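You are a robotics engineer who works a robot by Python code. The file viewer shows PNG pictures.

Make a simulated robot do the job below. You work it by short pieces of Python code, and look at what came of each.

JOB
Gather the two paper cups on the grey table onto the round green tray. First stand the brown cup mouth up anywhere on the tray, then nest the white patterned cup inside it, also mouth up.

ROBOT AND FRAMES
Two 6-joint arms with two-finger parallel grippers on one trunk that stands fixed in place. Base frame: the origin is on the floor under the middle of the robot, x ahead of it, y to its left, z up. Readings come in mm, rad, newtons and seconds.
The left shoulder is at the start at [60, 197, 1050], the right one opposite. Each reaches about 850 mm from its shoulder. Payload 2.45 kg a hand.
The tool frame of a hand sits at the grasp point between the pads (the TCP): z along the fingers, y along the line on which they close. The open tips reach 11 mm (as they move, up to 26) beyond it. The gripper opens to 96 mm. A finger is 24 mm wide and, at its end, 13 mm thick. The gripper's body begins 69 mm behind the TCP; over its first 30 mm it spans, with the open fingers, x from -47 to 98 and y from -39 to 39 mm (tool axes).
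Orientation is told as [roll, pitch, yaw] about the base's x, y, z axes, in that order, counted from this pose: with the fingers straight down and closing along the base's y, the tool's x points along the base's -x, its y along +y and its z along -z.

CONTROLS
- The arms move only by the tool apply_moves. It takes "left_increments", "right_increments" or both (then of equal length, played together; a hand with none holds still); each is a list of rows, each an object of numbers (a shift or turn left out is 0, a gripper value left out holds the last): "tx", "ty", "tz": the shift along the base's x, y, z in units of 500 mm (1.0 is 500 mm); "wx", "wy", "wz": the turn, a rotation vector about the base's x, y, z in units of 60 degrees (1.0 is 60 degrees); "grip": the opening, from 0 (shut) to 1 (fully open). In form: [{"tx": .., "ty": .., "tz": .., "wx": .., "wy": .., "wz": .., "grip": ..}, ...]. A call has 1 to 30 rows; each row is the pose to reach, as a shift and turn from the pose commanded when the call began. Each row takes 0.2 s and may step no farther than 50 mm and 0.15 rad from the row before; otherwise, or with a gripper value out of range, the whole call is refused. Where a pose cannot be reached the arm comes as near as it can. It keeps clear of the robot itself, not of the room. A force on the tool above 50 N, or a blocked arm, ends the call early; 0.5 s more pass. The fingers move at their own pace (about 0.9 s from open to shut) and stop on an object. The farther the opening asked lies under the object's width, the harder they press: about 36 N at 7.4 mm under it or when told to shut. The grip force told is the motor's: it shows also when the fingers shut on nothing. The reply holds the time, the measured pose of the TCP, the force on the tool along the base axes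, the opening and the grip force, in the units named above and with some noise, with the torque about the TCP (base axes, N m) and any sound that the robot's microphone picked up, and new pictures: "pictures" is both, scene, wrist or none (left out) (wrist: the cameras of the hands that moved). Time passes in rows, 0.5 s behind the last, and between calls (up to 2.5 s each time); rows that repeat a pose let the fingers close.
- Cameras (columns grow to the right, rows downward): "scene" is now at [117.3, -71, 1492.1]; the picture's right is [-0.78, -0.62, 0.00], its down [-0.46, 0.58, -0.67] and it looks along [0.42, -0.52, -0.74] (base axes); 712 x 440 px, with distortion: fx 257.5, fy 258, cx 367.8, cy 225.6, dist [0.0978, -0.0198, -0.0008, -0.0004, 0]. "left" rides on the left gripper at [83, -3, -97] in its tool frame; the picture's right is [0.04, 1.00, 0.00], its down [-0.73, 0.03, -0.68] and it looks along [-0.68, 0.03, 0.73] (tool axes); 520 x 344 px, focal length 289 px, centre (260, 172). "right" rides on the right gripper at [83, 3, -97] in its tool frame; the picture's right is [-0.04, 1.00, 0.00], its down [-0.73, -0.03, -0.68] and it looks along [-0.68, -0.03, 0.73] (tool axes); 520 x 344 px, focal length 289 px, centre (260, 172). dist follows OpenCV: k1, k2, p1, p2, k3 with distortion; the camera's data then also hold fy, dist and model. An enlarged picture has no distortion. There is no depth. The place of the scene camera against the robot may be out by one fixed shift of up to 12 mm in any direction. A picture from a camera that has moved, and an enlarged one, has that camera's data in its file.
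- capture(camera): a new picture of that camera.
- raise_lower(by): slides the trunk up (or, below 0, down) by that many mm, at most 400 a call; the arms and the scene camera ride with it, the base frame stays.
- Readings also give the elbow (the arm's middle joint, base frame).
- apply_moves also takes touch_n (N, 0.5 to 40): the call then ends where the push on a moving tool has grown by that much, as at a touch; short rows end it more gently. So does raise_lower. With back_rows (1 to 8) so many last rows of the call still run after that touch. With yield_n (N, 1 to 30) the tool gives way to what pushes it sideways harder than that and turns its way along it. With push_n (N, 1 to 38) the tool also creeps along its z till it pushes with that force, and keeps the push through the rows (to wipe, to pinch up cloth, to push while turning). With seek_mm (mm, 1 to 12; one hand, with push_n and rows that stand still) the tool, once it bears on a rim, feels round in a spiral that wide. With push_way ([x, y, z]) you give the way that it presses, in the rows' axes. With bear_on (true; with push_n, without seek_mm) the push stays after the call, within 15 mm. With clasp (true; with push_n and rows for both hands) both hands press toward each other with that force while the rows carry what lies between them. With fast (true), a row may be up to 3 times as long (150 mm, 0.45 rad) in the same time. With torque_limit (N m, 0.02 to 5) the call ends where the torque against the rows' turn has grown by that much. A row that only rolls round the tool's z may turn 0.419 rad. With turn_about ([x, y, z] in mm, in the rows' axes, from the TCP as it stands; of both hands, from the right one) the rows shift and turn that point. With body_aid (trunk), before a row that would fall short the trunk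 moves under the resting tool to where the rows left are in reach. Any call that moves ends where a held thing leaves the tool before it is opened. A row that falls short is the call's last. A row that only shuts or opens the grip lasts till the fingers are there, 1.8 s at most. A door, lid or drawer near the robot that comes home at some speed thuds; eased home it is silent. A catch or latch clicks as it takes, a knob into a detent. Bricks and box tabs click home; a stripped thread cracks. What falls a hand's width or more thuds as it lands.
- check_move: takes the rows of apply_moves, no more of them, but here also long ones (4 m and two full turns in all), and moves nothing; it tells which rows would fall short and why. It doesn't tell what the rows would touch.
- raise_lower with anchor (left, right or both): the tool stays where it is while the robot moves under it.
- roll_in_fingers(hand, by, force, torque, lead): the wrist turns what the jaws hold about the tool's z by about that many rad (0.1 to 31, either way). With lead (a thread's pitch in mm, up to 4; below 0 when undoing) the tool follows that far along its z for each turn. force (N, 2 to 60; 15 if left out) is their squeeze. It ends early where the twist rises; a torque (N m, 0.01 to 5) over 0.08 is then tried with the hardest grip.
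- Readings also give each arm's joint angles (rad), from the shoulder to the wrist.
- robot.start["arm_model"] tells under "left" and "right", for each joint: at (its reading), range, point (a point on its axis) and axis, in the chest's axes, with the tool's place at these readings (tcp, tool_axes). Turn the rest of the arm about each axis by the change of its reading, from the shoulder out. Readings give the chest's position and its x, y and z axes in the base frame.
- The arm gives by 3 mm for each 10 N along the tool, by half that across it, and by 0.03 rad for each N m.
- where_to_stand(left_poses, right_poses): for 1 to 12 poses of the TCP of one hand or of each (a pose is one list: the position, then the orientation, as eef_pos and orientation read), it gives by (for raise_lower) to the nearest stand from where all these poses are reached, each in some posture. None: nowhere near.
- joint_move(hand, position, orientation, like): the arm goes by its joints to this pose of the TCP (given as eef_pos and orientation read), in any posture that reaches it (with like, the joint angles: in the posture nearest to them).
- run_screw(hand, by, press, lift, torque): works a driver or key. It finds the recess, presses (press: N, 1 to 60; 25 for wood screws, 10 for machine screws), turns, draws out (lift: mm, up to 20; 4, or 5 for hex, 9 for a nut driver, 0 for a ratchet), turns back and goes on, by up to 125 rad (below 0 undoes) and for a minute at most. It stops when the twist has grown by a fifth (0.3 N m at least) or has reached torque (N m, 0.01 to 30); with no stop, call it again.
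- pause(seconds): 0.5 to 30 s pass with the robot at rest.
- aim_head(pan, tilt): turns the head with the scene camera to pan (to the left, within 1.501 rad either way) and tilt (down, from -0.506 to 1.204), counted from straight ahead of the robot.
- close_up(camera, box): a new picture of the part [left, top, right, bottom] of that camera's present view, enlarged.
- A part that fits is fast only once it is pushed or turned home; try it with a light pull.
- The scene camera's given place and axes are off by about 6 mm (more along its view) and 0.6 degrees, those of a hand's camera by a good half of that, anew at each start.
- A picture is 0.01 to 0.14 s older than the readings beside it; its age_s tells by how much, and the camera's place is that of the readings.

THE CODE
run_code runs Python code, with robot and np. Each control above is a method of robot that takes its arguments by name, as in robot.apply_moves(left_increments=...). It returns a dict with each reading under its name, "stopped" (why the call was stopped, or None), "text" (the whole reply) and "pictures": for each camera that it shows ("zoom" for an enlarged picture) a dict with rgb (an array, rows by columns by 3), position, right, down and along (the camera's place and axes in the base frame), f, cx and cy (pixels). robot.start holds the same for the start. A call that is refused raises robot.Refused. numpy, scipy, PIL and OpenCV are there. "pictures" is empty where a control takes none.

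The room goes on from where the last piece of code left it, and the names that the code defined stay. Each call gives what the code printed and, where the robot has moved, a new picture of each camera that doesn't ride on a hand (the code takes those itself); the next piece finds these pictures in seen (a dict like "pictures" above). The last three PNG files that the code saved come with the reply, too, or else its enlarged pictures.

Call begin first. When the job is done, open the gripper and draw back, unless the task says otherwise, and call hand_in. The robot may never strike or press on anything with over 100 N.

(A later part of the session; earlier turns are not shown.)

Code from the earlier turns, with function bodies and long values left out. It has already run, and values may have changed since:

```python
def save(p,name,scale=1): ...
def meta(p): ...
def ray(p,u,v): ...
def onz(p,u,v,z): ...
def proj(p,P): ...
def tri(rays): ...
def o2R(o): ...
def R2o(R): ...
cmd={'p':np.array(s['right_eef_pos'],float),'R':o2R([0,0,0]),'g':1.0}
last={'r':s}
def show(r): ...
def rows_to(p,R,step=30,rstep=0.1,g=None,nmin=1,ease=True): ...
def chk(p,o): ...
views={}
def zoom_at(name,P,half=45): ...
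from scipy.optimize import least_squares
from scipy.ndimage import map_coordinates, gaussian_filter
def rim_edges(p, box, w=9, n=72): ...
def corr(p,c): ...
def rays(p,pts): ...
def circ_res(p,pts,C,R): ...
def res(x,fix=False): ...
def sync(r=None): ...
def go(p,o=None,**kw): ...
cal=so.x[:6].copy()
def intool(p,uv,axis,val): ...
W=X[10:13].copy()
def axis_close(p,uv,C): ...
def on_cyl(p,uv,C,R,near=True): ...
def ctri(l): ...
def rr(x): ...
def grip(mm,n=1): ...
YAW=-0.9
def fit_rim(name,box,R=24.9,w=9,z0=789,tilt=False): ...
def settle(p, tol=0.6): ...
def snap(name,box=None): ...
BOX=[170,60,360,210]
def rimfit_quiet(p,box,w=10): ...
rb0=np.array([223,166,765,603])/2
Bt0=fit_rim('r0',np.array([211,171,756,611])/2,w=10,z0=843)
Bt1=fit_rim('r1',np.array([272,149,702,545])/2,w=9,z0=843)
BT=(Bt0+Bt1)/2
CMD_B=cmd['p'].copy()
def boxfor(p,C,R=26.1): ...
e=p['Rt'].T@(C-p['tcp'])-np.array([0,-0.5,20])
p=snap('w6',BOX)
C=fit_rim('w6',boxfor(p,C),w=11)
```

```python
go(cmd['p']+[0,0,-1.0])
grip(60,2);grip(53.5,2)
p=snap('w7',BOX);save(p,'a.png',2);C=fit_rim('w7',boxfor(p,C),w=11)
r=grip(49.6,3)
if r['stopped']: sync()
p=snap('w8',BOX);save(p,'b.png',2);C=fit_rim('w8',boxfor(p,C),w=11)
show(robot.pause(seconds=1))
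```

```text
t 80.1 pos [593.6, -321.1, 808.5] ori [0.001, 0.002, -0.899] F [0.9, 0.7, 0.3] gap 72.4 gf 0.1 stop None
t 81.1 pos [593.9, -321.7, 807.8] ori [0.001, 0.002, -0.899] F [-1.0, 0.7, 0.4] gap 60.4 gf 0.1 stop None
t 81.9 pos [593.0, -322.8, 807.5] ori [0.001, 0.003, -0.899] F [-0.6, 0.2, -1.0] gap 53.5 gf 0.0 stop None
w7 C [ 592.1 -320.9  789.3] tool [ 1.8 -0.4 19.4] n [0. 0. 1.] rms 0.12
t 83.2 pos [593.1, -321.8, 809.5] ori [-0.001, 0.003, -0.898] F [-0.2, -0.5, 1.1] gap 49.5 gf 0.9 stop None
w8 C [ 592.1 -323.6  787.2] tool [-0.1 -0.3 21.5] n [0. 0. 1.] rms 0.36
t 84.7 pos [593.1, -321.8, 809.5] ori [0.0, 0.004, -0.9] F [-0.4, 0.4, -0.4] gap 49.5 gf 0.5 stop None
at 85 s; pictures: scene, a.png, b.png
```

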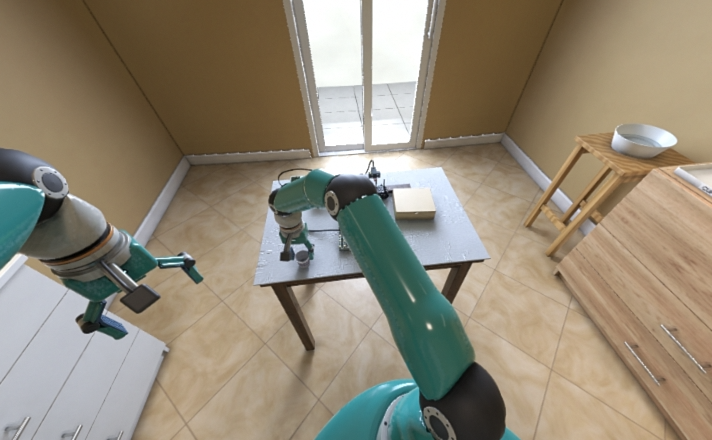

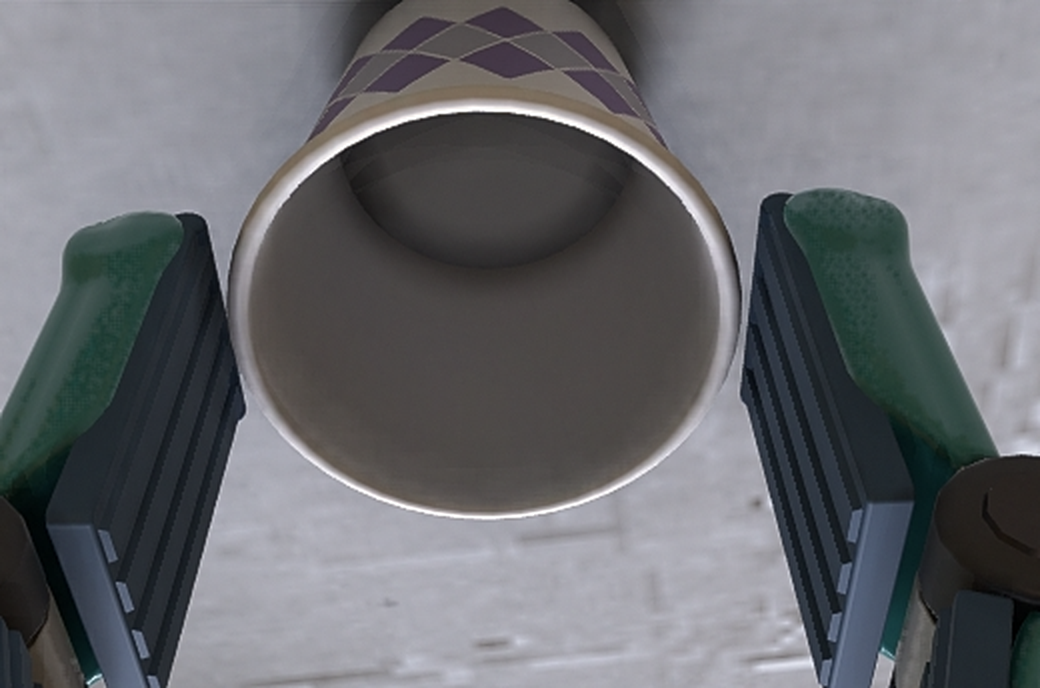

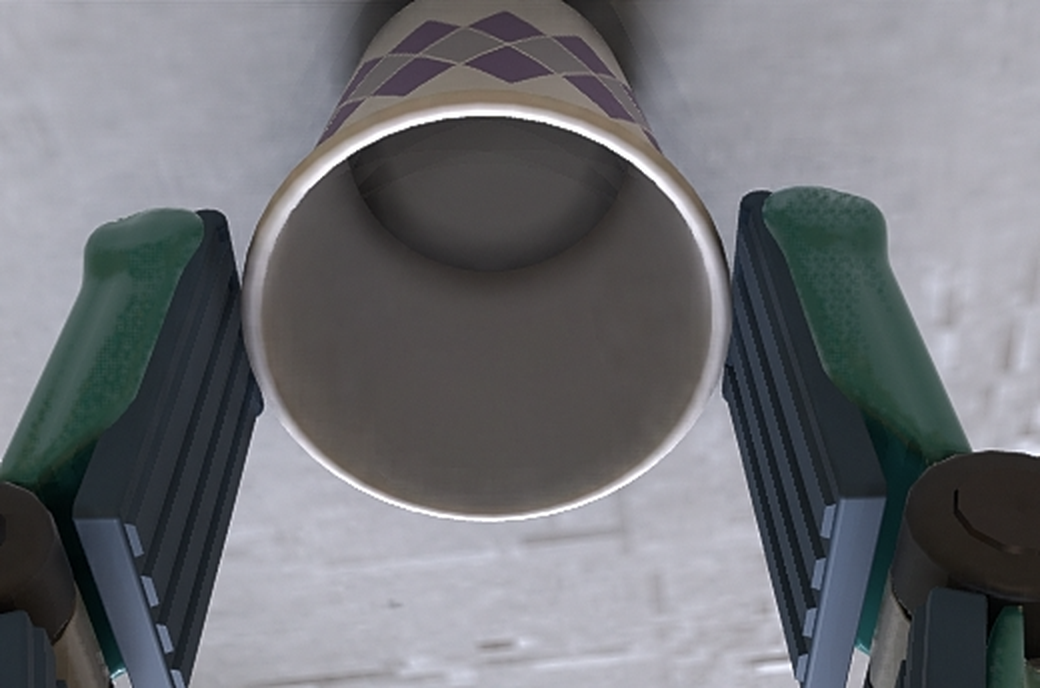

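```python
wb=np.array([241,90,733,522])/2
ref=rimfit_quiet(views['w8'],wb)
go(cmd['p']+[0,0,12],step=5)
robot.pause(seconds=2)
p=snap('w9',BOX);save(p,'a.png',2);print(rimfit_quiet(p,wb)-ref)
```

```text
t 85.8 pos [593.0, -322.1, 821.5] ori [0.001, 0.004, -0.9] F [0.3, 0.3, -0.2] gap 49.5 gf 0.1 stop None
[-0.2   0.1  -1.06  2.38]
at 88 s; pictures: scene, a.png
```

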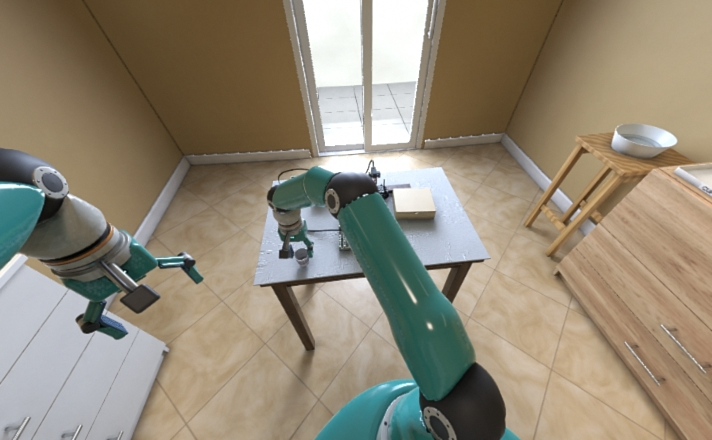

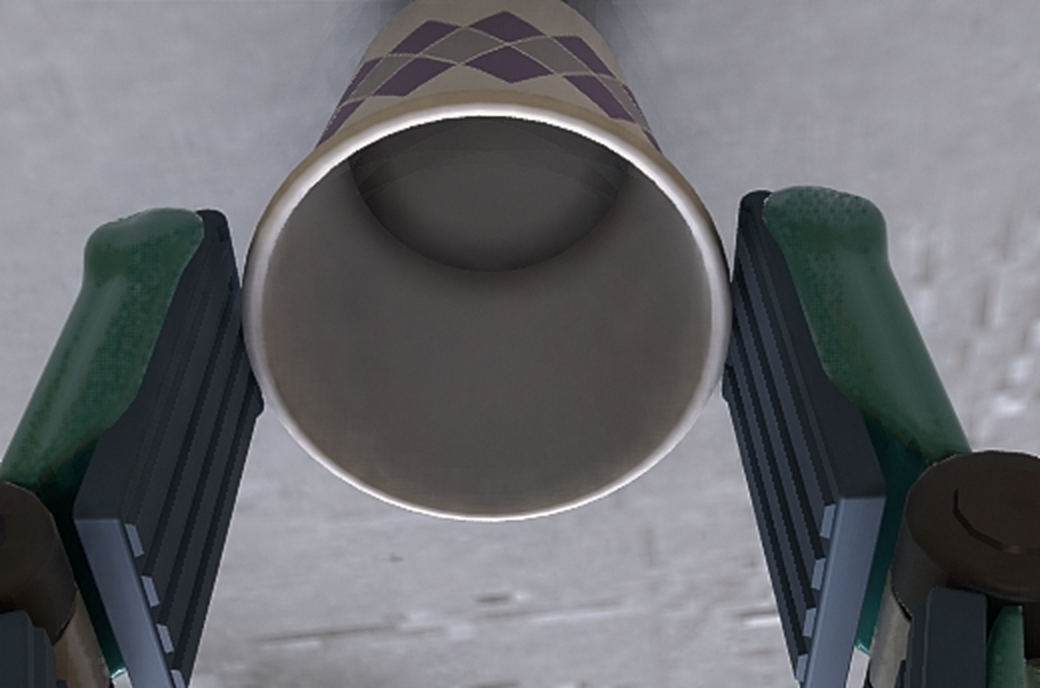

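```python
go([cmd['p'][0],cmd['p'][1],950],step=18)
Rt=o2R([0,0,YAW])
off=Rt@np.array([-1.6,-0.2,0])
TW=CMD_B[:2]+off[:2]
go([TW[0],TW[1],950],[0,0,YAW],step=18)
go([TW[0],TW[1],926],step=8)
p=snap('n0',[170,10,360,180]);save(p,'a.png',2)
save(robot.close_up(camera='scene',box=[335,185,401,237])['pictures']['zoom'],'b.png',1.3)
```

```text
t 90.8 pos [594.1, -322.4, 949.1] ori [0.002, 0.003, -0.9] F [0.9, 0.5, -0.2] gap 49.5 gf 0.4 stop None
t 95.4 pos [499.0, -548.6, 950.0] ori [0.002, 0.003, -0.9] F [0.1, 0.4, 0.1] gap 49.5 gf 1.0 stop None
t 96.6 pos [499.2, -548.0, 926.2] ori [0.0, 0.003, -0.9] F [0.1, -0.3, -0.5] gap 49.5 gf 0.5 stop None
at 97 s; pictures: scene, a.png, b.png
```

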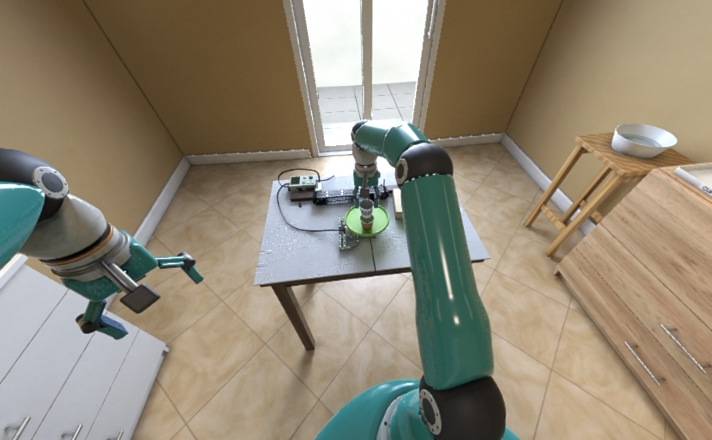

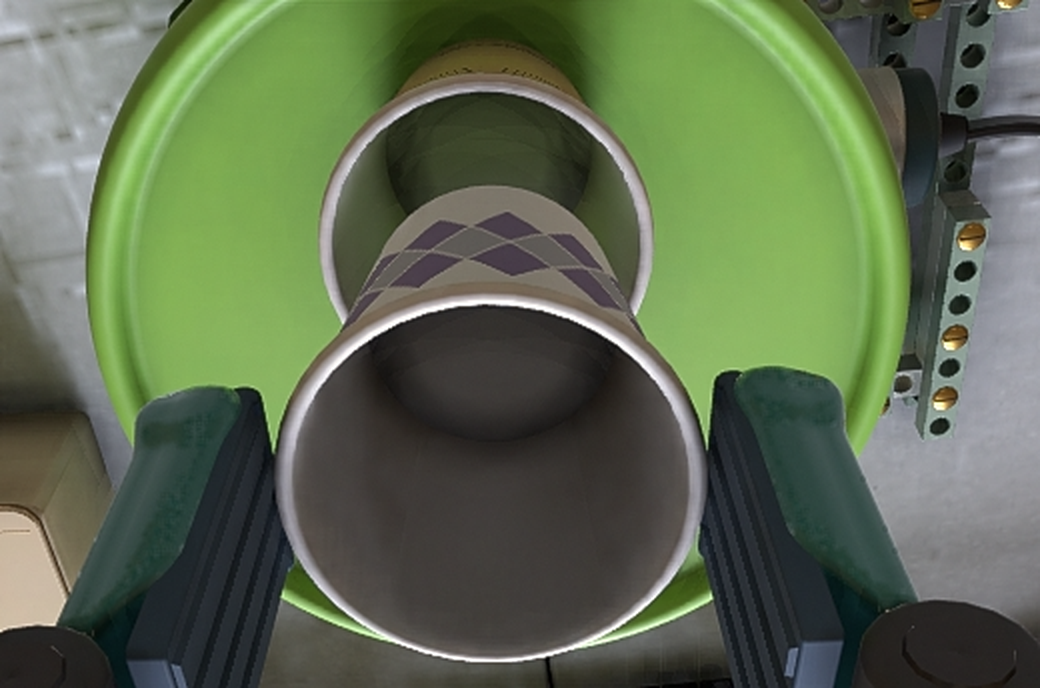

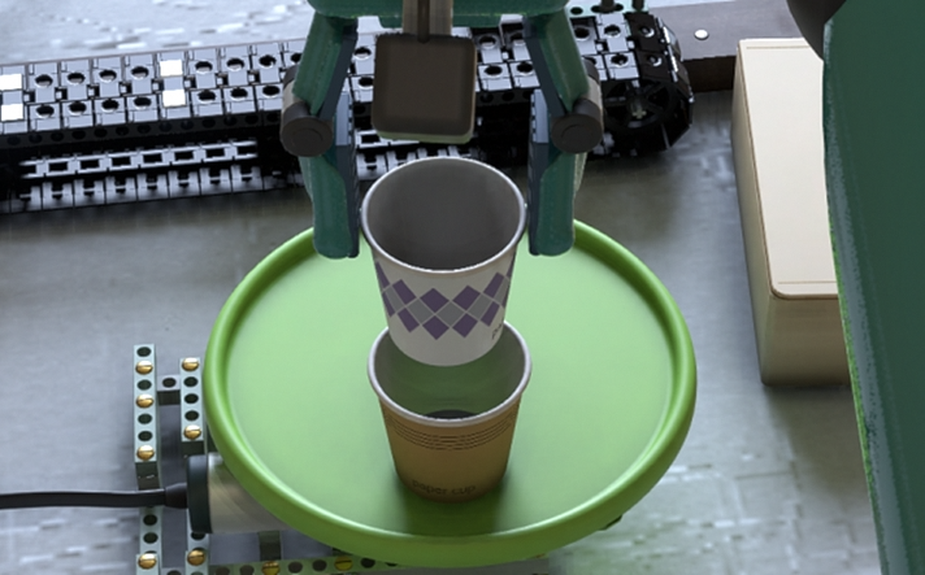

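```python
def arc_fit(name,C0,amax=105,R=24.9,draw=None):
    p=views[name];q=corr(p,cal);g=gaussian_filter(p['rgb'].astype(float).min(2),0.7)
    C=np.array(C0,float);ex=p['Rt'][:,0].copy();ey=p['Rt'][:,1].copy();ex[2]=0;ey[2]=0
    for it,wd in enumerate((4.5,2.5,2.2)):
        pts=[]
        for a in np.radians(np.linspace(-amax,amax,50)):
            rs=np.arange(R-wd,R+wd,0.05);uv=proj(q,C+rs[:,None]*(np.cos(a)*ex+np.sin(a)*ey))
            v=map_coordinates(g,[uv[:,1],uv[:,0]],order=1,mode='nearest');gr=np.gradient(v)
            i=np.argmax(gr);j=i+np.argmin(gr[i:]);pts.append((uv[i]+uv[j])/2)
        pts=np.array(pts)
        so=least_squares(lambda x:circ_res(q,pts,x,R),C,loss='soft_l1',f_scale=0.2);C=so.x
    t=p['Rt'].T@(C-p['tcp'])
    print(name,'C',np.round(C,1),'tool',np.round(t,1),'res',np.round(np.median(np.abs(so.fun)),2))
    return C,t
C,t=arc_fit('n0',BT)
Cw,tw=arc_fit('n0',views['n0']['tcp']+views['n0']['Rt']@[1.6,-0.3,19.3],amax=180)
```

```text
n0 C [ 497.1 -546.6  841.6] tool [ 1.5 -1.4 84.4] res 0.06
n0 C [ 499.3 -547.5  904.1] tool [-0.4 -0.3 21.9] res 0.33
at 97 s; pictures: none, as the robot has not moved
```

```python
NB=[170,10,360,180]
go(cmd['p']+Rt@np.array([0.3,-0.9,0])+[0,0,-22],step=5)
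p=snap('n1',NB);C,t=arc_fit('n1',C,amax=80);save(p,'a.png',2)
go(cmd['p']+[0,0,-14],step=4)
p=snap('n2',NB);C,t=arc_fit('n2',C,amax=70);save(p,'b.png',2)
save(robot.close_up(camera='scene',box=[345,197,389,237])['pictures']['zoom'],'c.png',1.3)
```

```text
t 98.8 pos [497.3, -548.4, 902.4] ori [0.0, 0.002, -0.897] F [-0.3, -0.1, -0.6] gap 49.5 gf 0.6 stop None
n1 C [ 498.5 -546.6  839.4] tool [ 1.1  0.9 63.9] res 0.11
t 100.9 pos [497.9, -548.4, 889.4] ori [0.0, 0.002, -0.897] F [0.0, -0.2, -0.5] gap 49.5 gf 0.4 stop None
n2 C [ 496.1 -544.3  846.7] tool [ 3.4  0.  42.1] res 0.19
at 101 s; pictures: scene, a.png, b.png, c.png
```

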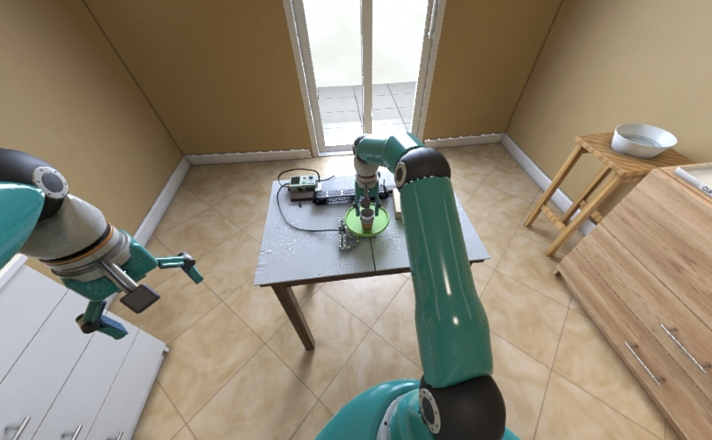

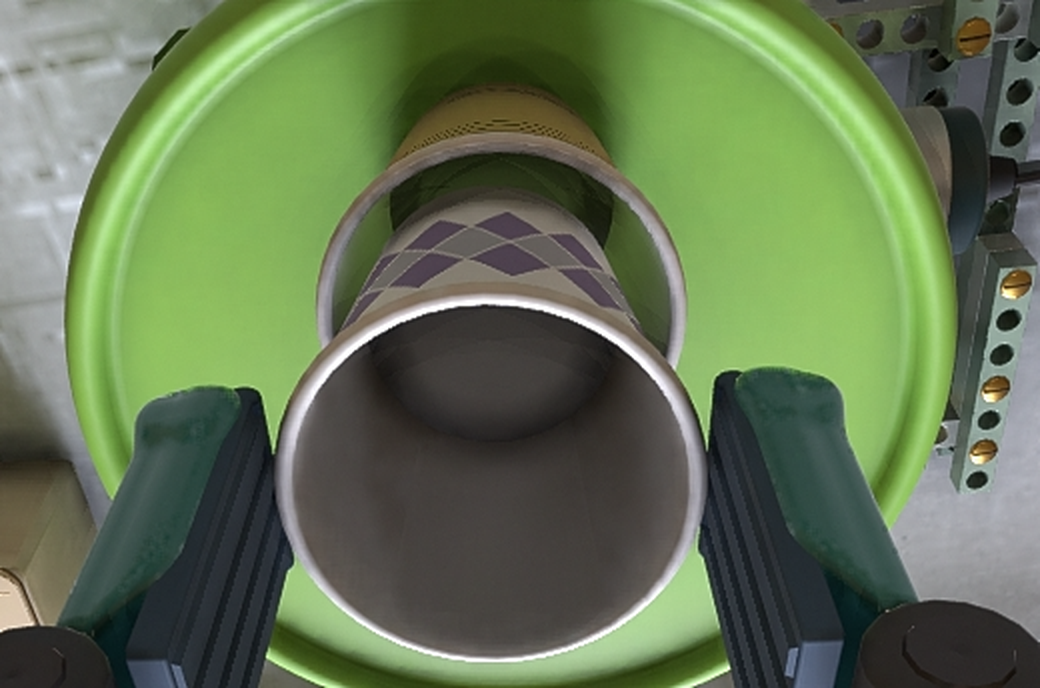

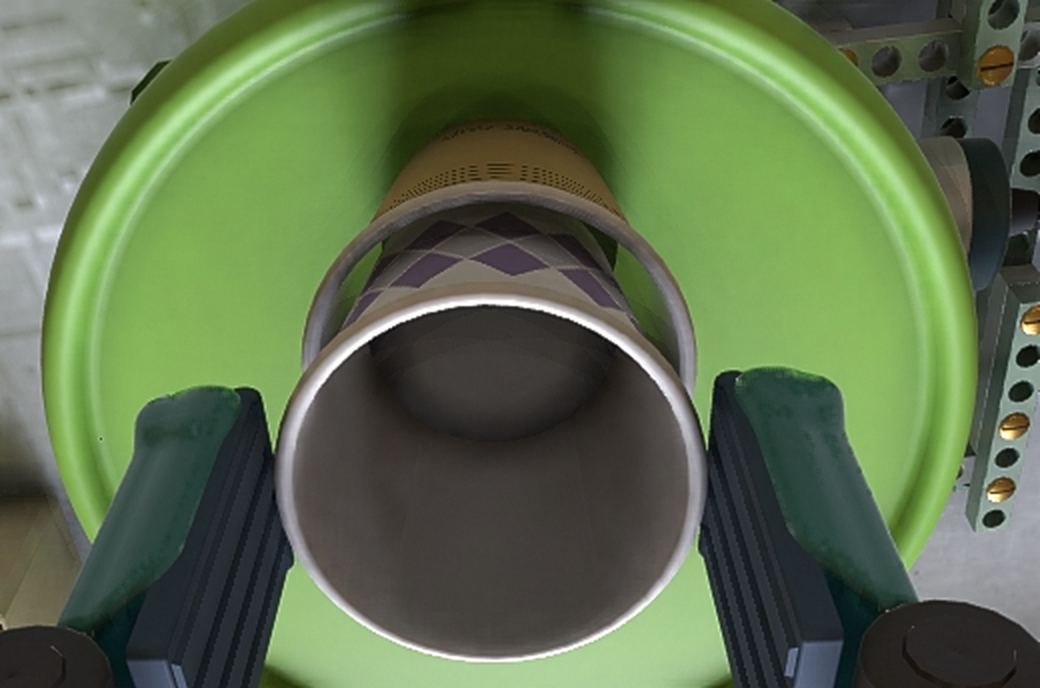

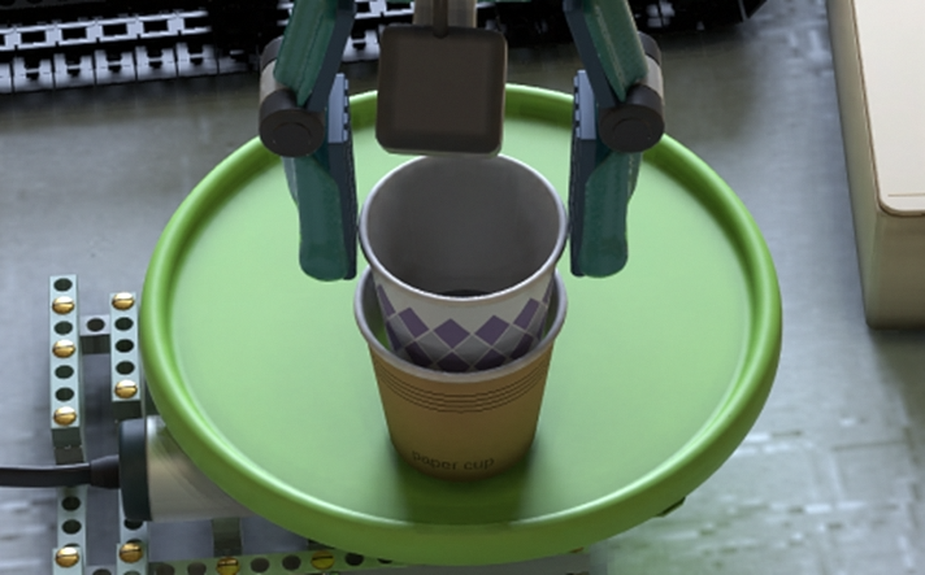

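```python
def wtrack(p):
    # inner edge of the white rim, near side, and outer edge on the far side, in picture rows
    g=gaussian_filter(p['rgb'].astype(float).min(2),0.8)
    col=g[:,240:252].mean(1);gr=np.gradient(col)
    def pk(a,b,sg):
        i=a+np.argmax(sg*gr[a:b]);y0,y1,y2=sg*gr[i-1:i+2];return i+0.5*(y0-y2)/(y0-2*y1+y2)
    return np.array([pk(142,170,-1),pk(318,342,1)])
w0=wtrack(views['n2']);print(w0,wtrack(views['n1']),wtrack(views['n0']))
go(cmd['p']+Rt@np.array([0.0,0.4,0])+[0,0,-8],step=3)
for i in range(7):
    p=snap('m%d'%i,NB);d=wtrack(p)-w0;r=last['r']
    print(np.round(cmd['p'][2],1),np.round(p['tcp'],1),r['right_wrist_force'],r['right_finger_force'],np.round(d,2))
    if np.abs(d).max()>1.5 or cmd['p'][2]<872.5: break
    r=go(cmd['p']-[0,0,2],quiet=True)
    if r['stopped']: break
save(p,'a.png',2)
save(robot.close_up(camera='scene',box=[345,200,389,236])['pictures']['zoom'],'c.png',1.3)
```

```text
[151.96478326 328.18278987] [151.98608308 328.12647159] [151.97130001 328.08082494]
t 102.8 pos [498.4, -547.1, 880.7] ori [0.0, 0.002, -0.897] F [-0.5, -0.5, 0.2] gap 49.5 gf 0.5 stop None
882.0 [ 496.9 -546.9  881.8] [-0.5, -0.5, 0.2] 0.5 [-0. -0.]
880.0 [ 497.8 -547.3  879.9] [0.9, 0.0, -0.5] 0.7 [-0.    0.01]
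878.0 [ 498.  -546.4  877. ] [1.1, -0.3, -0.3] 0.0 [-0.  0.]
876.0 [ 498.2 -546.8  875.4] [0.2, -0.1, 0.3] 0.6 [ 0.01 -0.05]
874.0 [ 497.8 -547.4  874.2] [0.3, 0.5, -0.9] 0.5 [-0. -0.]
872.0 [ 497.7 -546.4  872.9] [0.0, -0.1, 0.1] 1.3 [ 0.02 -0.04]
at 108 s; pictures: scene, a.png, c.png
```

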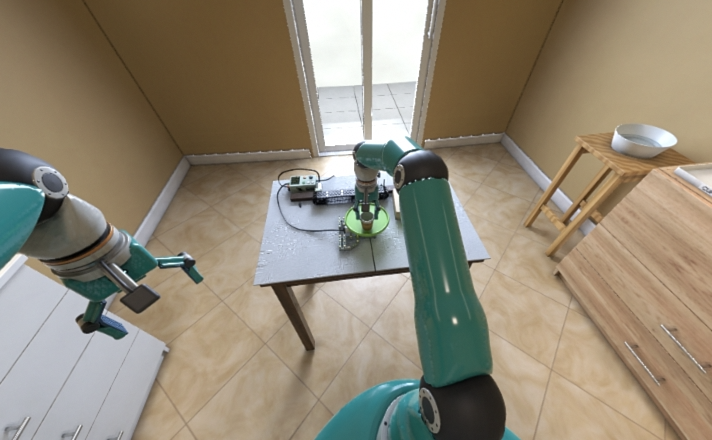

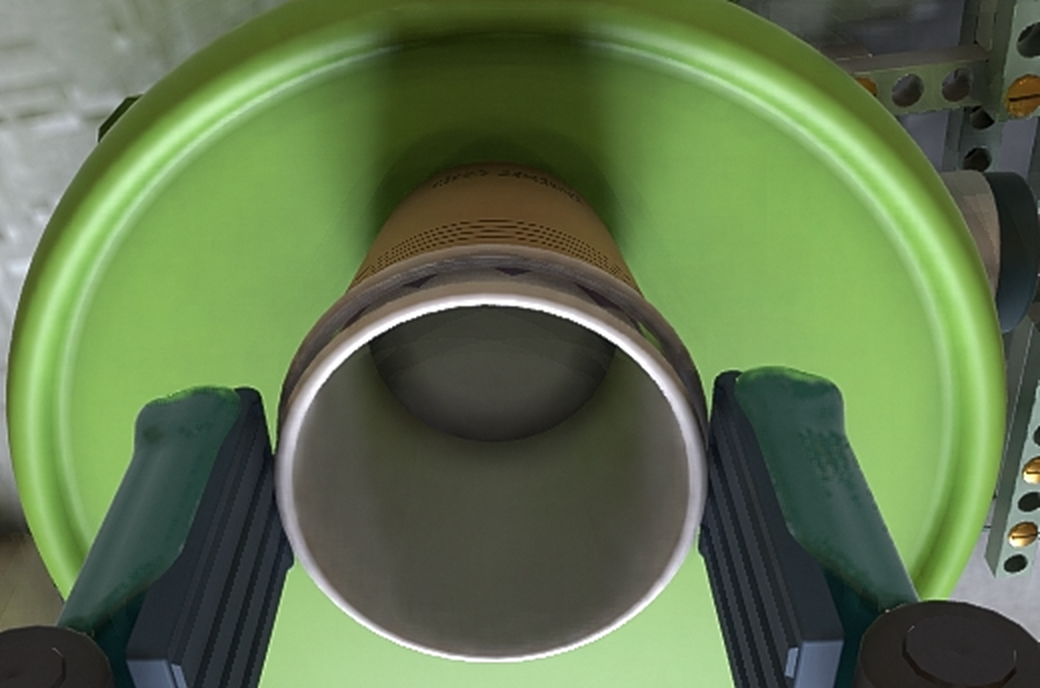

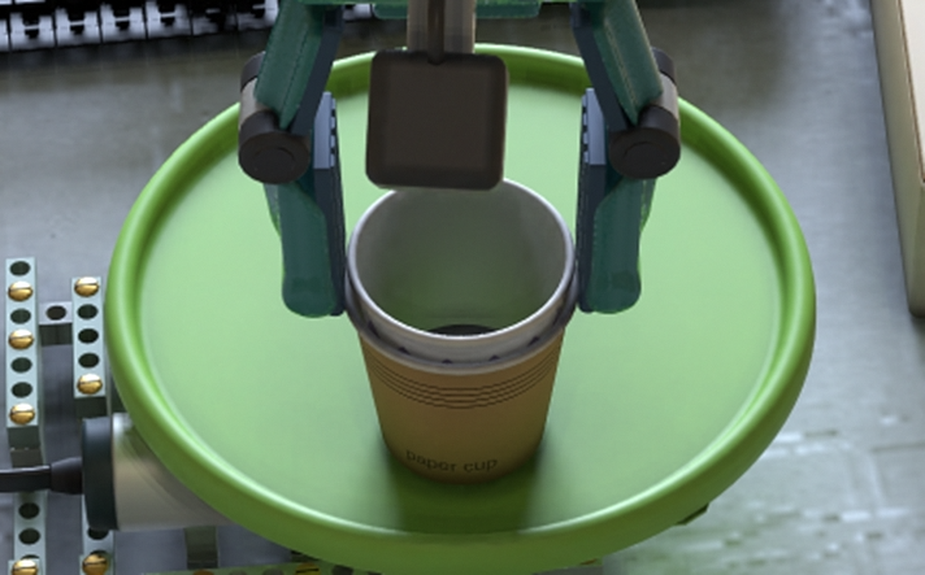

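```python
r=go(cmd['p']-[0,0,1.5])
p=snap('m9',NB);print(np.round(wtrack(p)-w0,2))
grip(55,3)
grip(72,2)
p=snap('e0',NB);save(p,'a.png',2)
go(cmd['p']+[0,0,50],step=12)
p=snap('e1',NB);save(p,'b.png',2)
save(robot.close_up(camera='scene',box=[345,200,389,236])['pictures']['zoom'],'c.png',1.3)
```

```text
t 109.0 pos [497.8, -547.2, 870.7] ori [0.002, 0.003, -0.9] F [0.1, -0.1, 1.3] gap 49.8 gf 1.2 stop None
[-0. -0.]
t 110.9 pos [497.6, -547.7, 870.9] ori [0.0, 0.003, -0.899] F [-0.2, -0.4, 0.3] gap 54.2 gf 0.1 stop None
t 111.9 pos [497.6, -547.0, 871.1] ori [0.0, 0.003, -0.899] F [-0.3, 0.2, 0.2] gap 71.6 gf 0.0 stop None
t 114.3 pos [498.7, -546.6, 919.9] ori [0.0, 0.003, -0.899] F [0.2, -0.4, -1.0] gap 71.6 gf 0.0 stop None
at 115 s; pictures: scene, a.png, b.png, c.png
```

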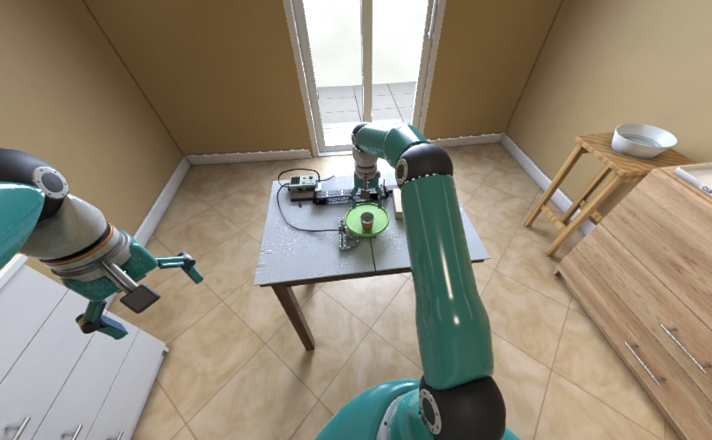

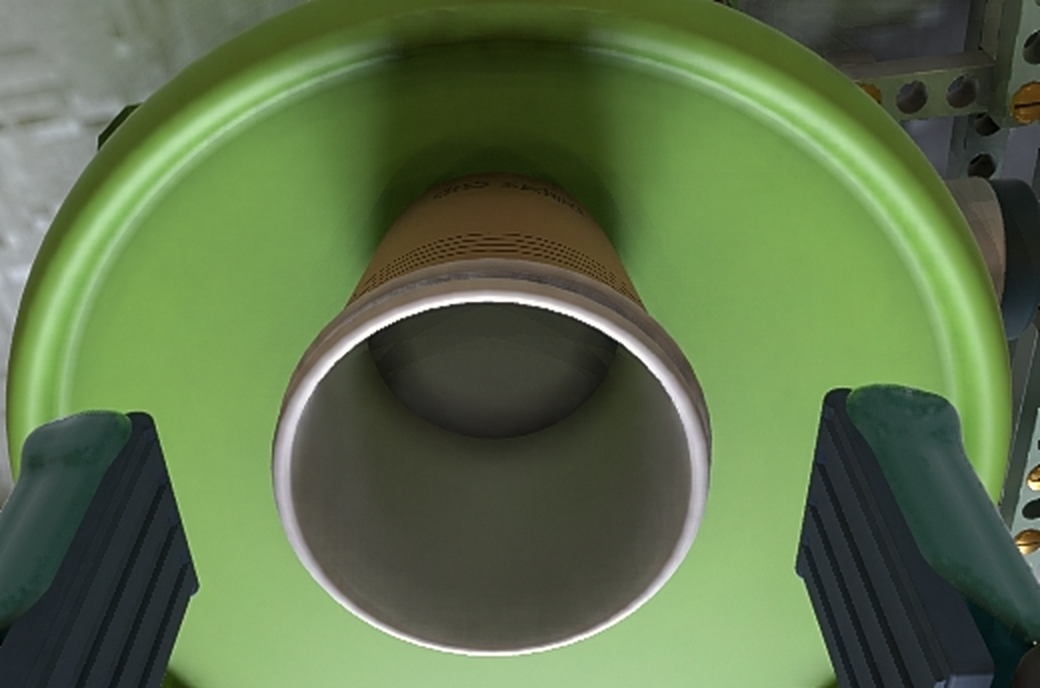

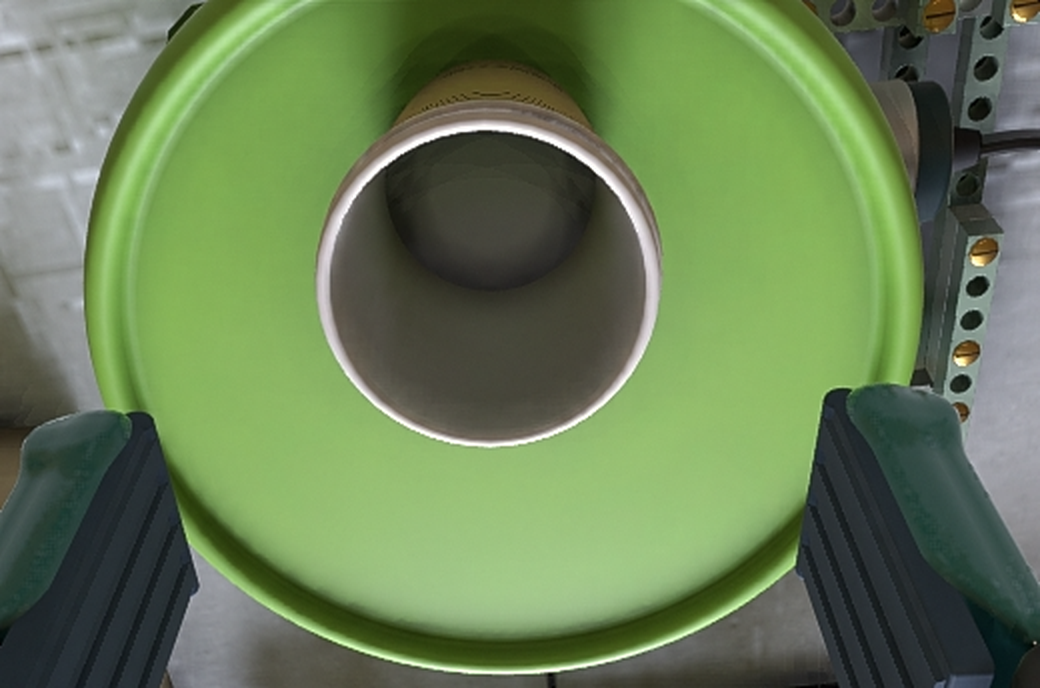

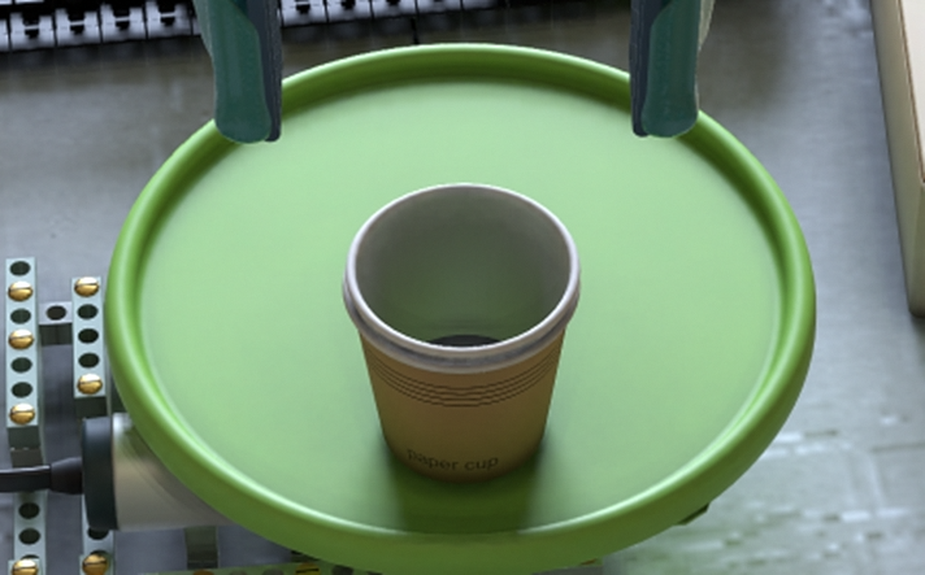

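```python
go([cmd['p'][0],cmd['p'][1],980],step=20,g=1.0)
go([350,-545,960],[0,0,0],step=30)
z=zoom_at('fin',np.array([505,-555,825]),45);save(z,'a.png',2)
go([200,-558,1010],[0,0,0],step=35)
robot.pause(seconds=3)
save(robot.close_up(camera='scene',box=[245,150,495,305])['pictures']['zoom'],'b.png',1.3)
save(robot.close_up(camera='scene',box=[345,200,389,236])['pictures']['zoom'],'c.png',1.3)
```

```text
t 116.1 pos [497.7, -547.0, 980.9] ori [0.001, 0.004, -0.901] F [0.1, -1.0, 0.9] gap 95.5 gf 0.0 stop None
t 118.7 pos [349.9, -543.7, 959.6] ori [-0.003, -0.002, 0.003] F [-0.3, -0.2, 0.4] gap 95.5 gf 0.2 stop None
t 121.0 pos [199.6, -555.0, 1010.3] ori [-0.001, -0.004, 0.001] F [-0.2, 0.2, 0.4] gap 95.5 gf 0.0 stop None
at 124 s; pictures: scene, a.png, b.png, c.png
```

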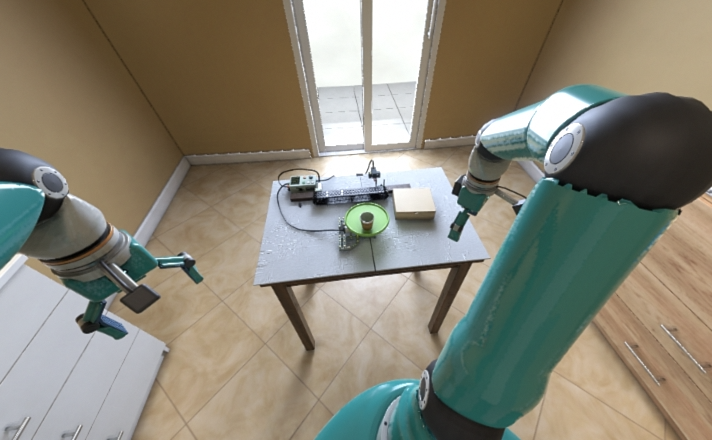

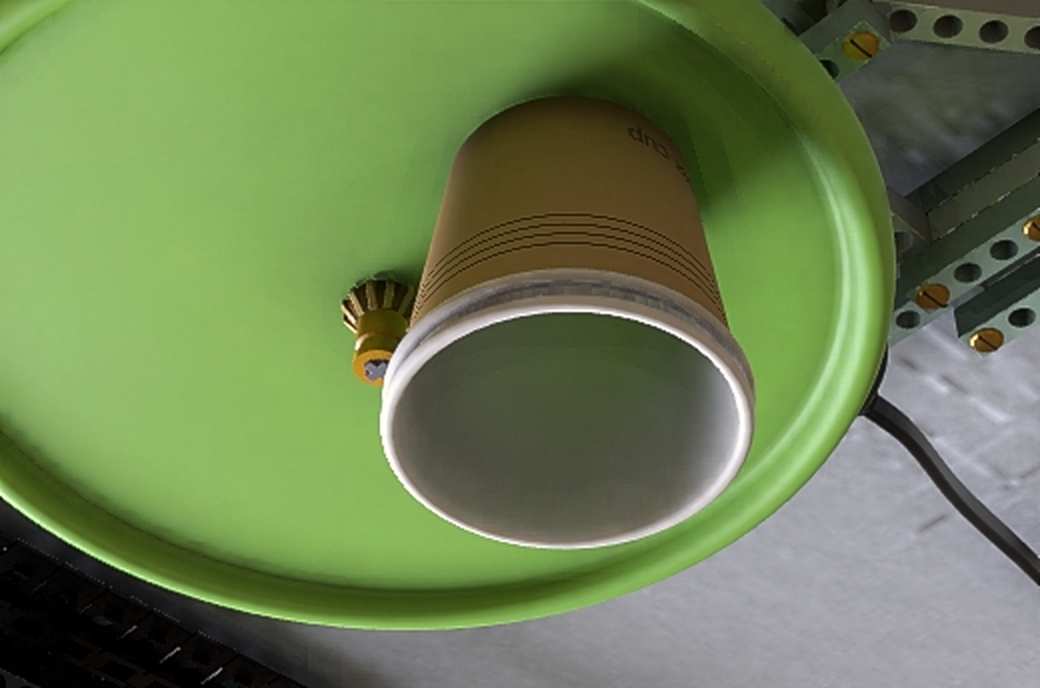

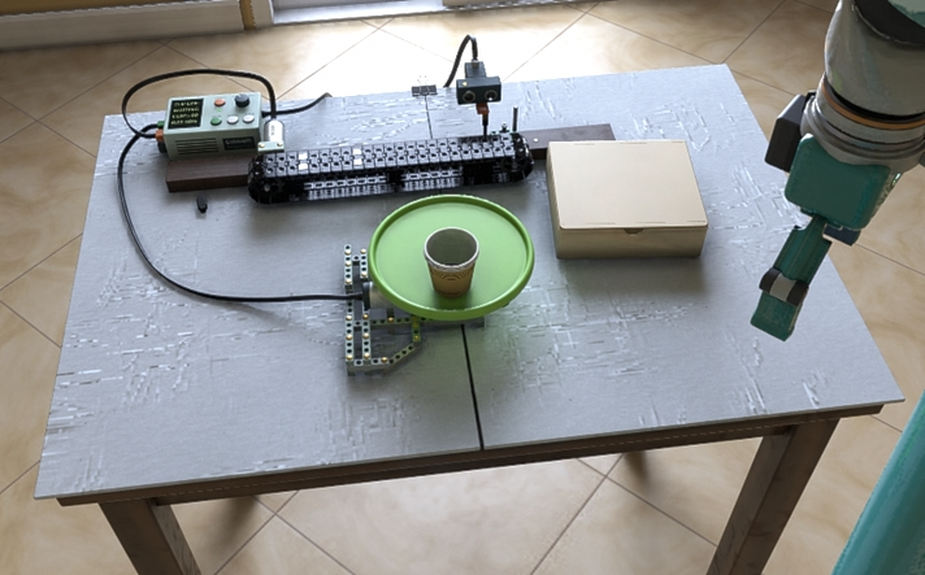

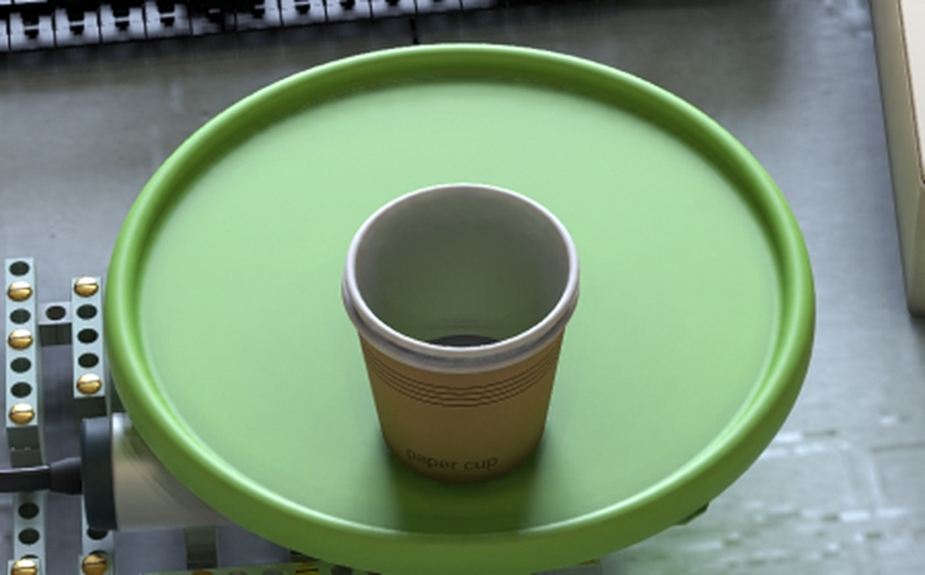

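Request:
hand_in()

```text
Handed in.
```

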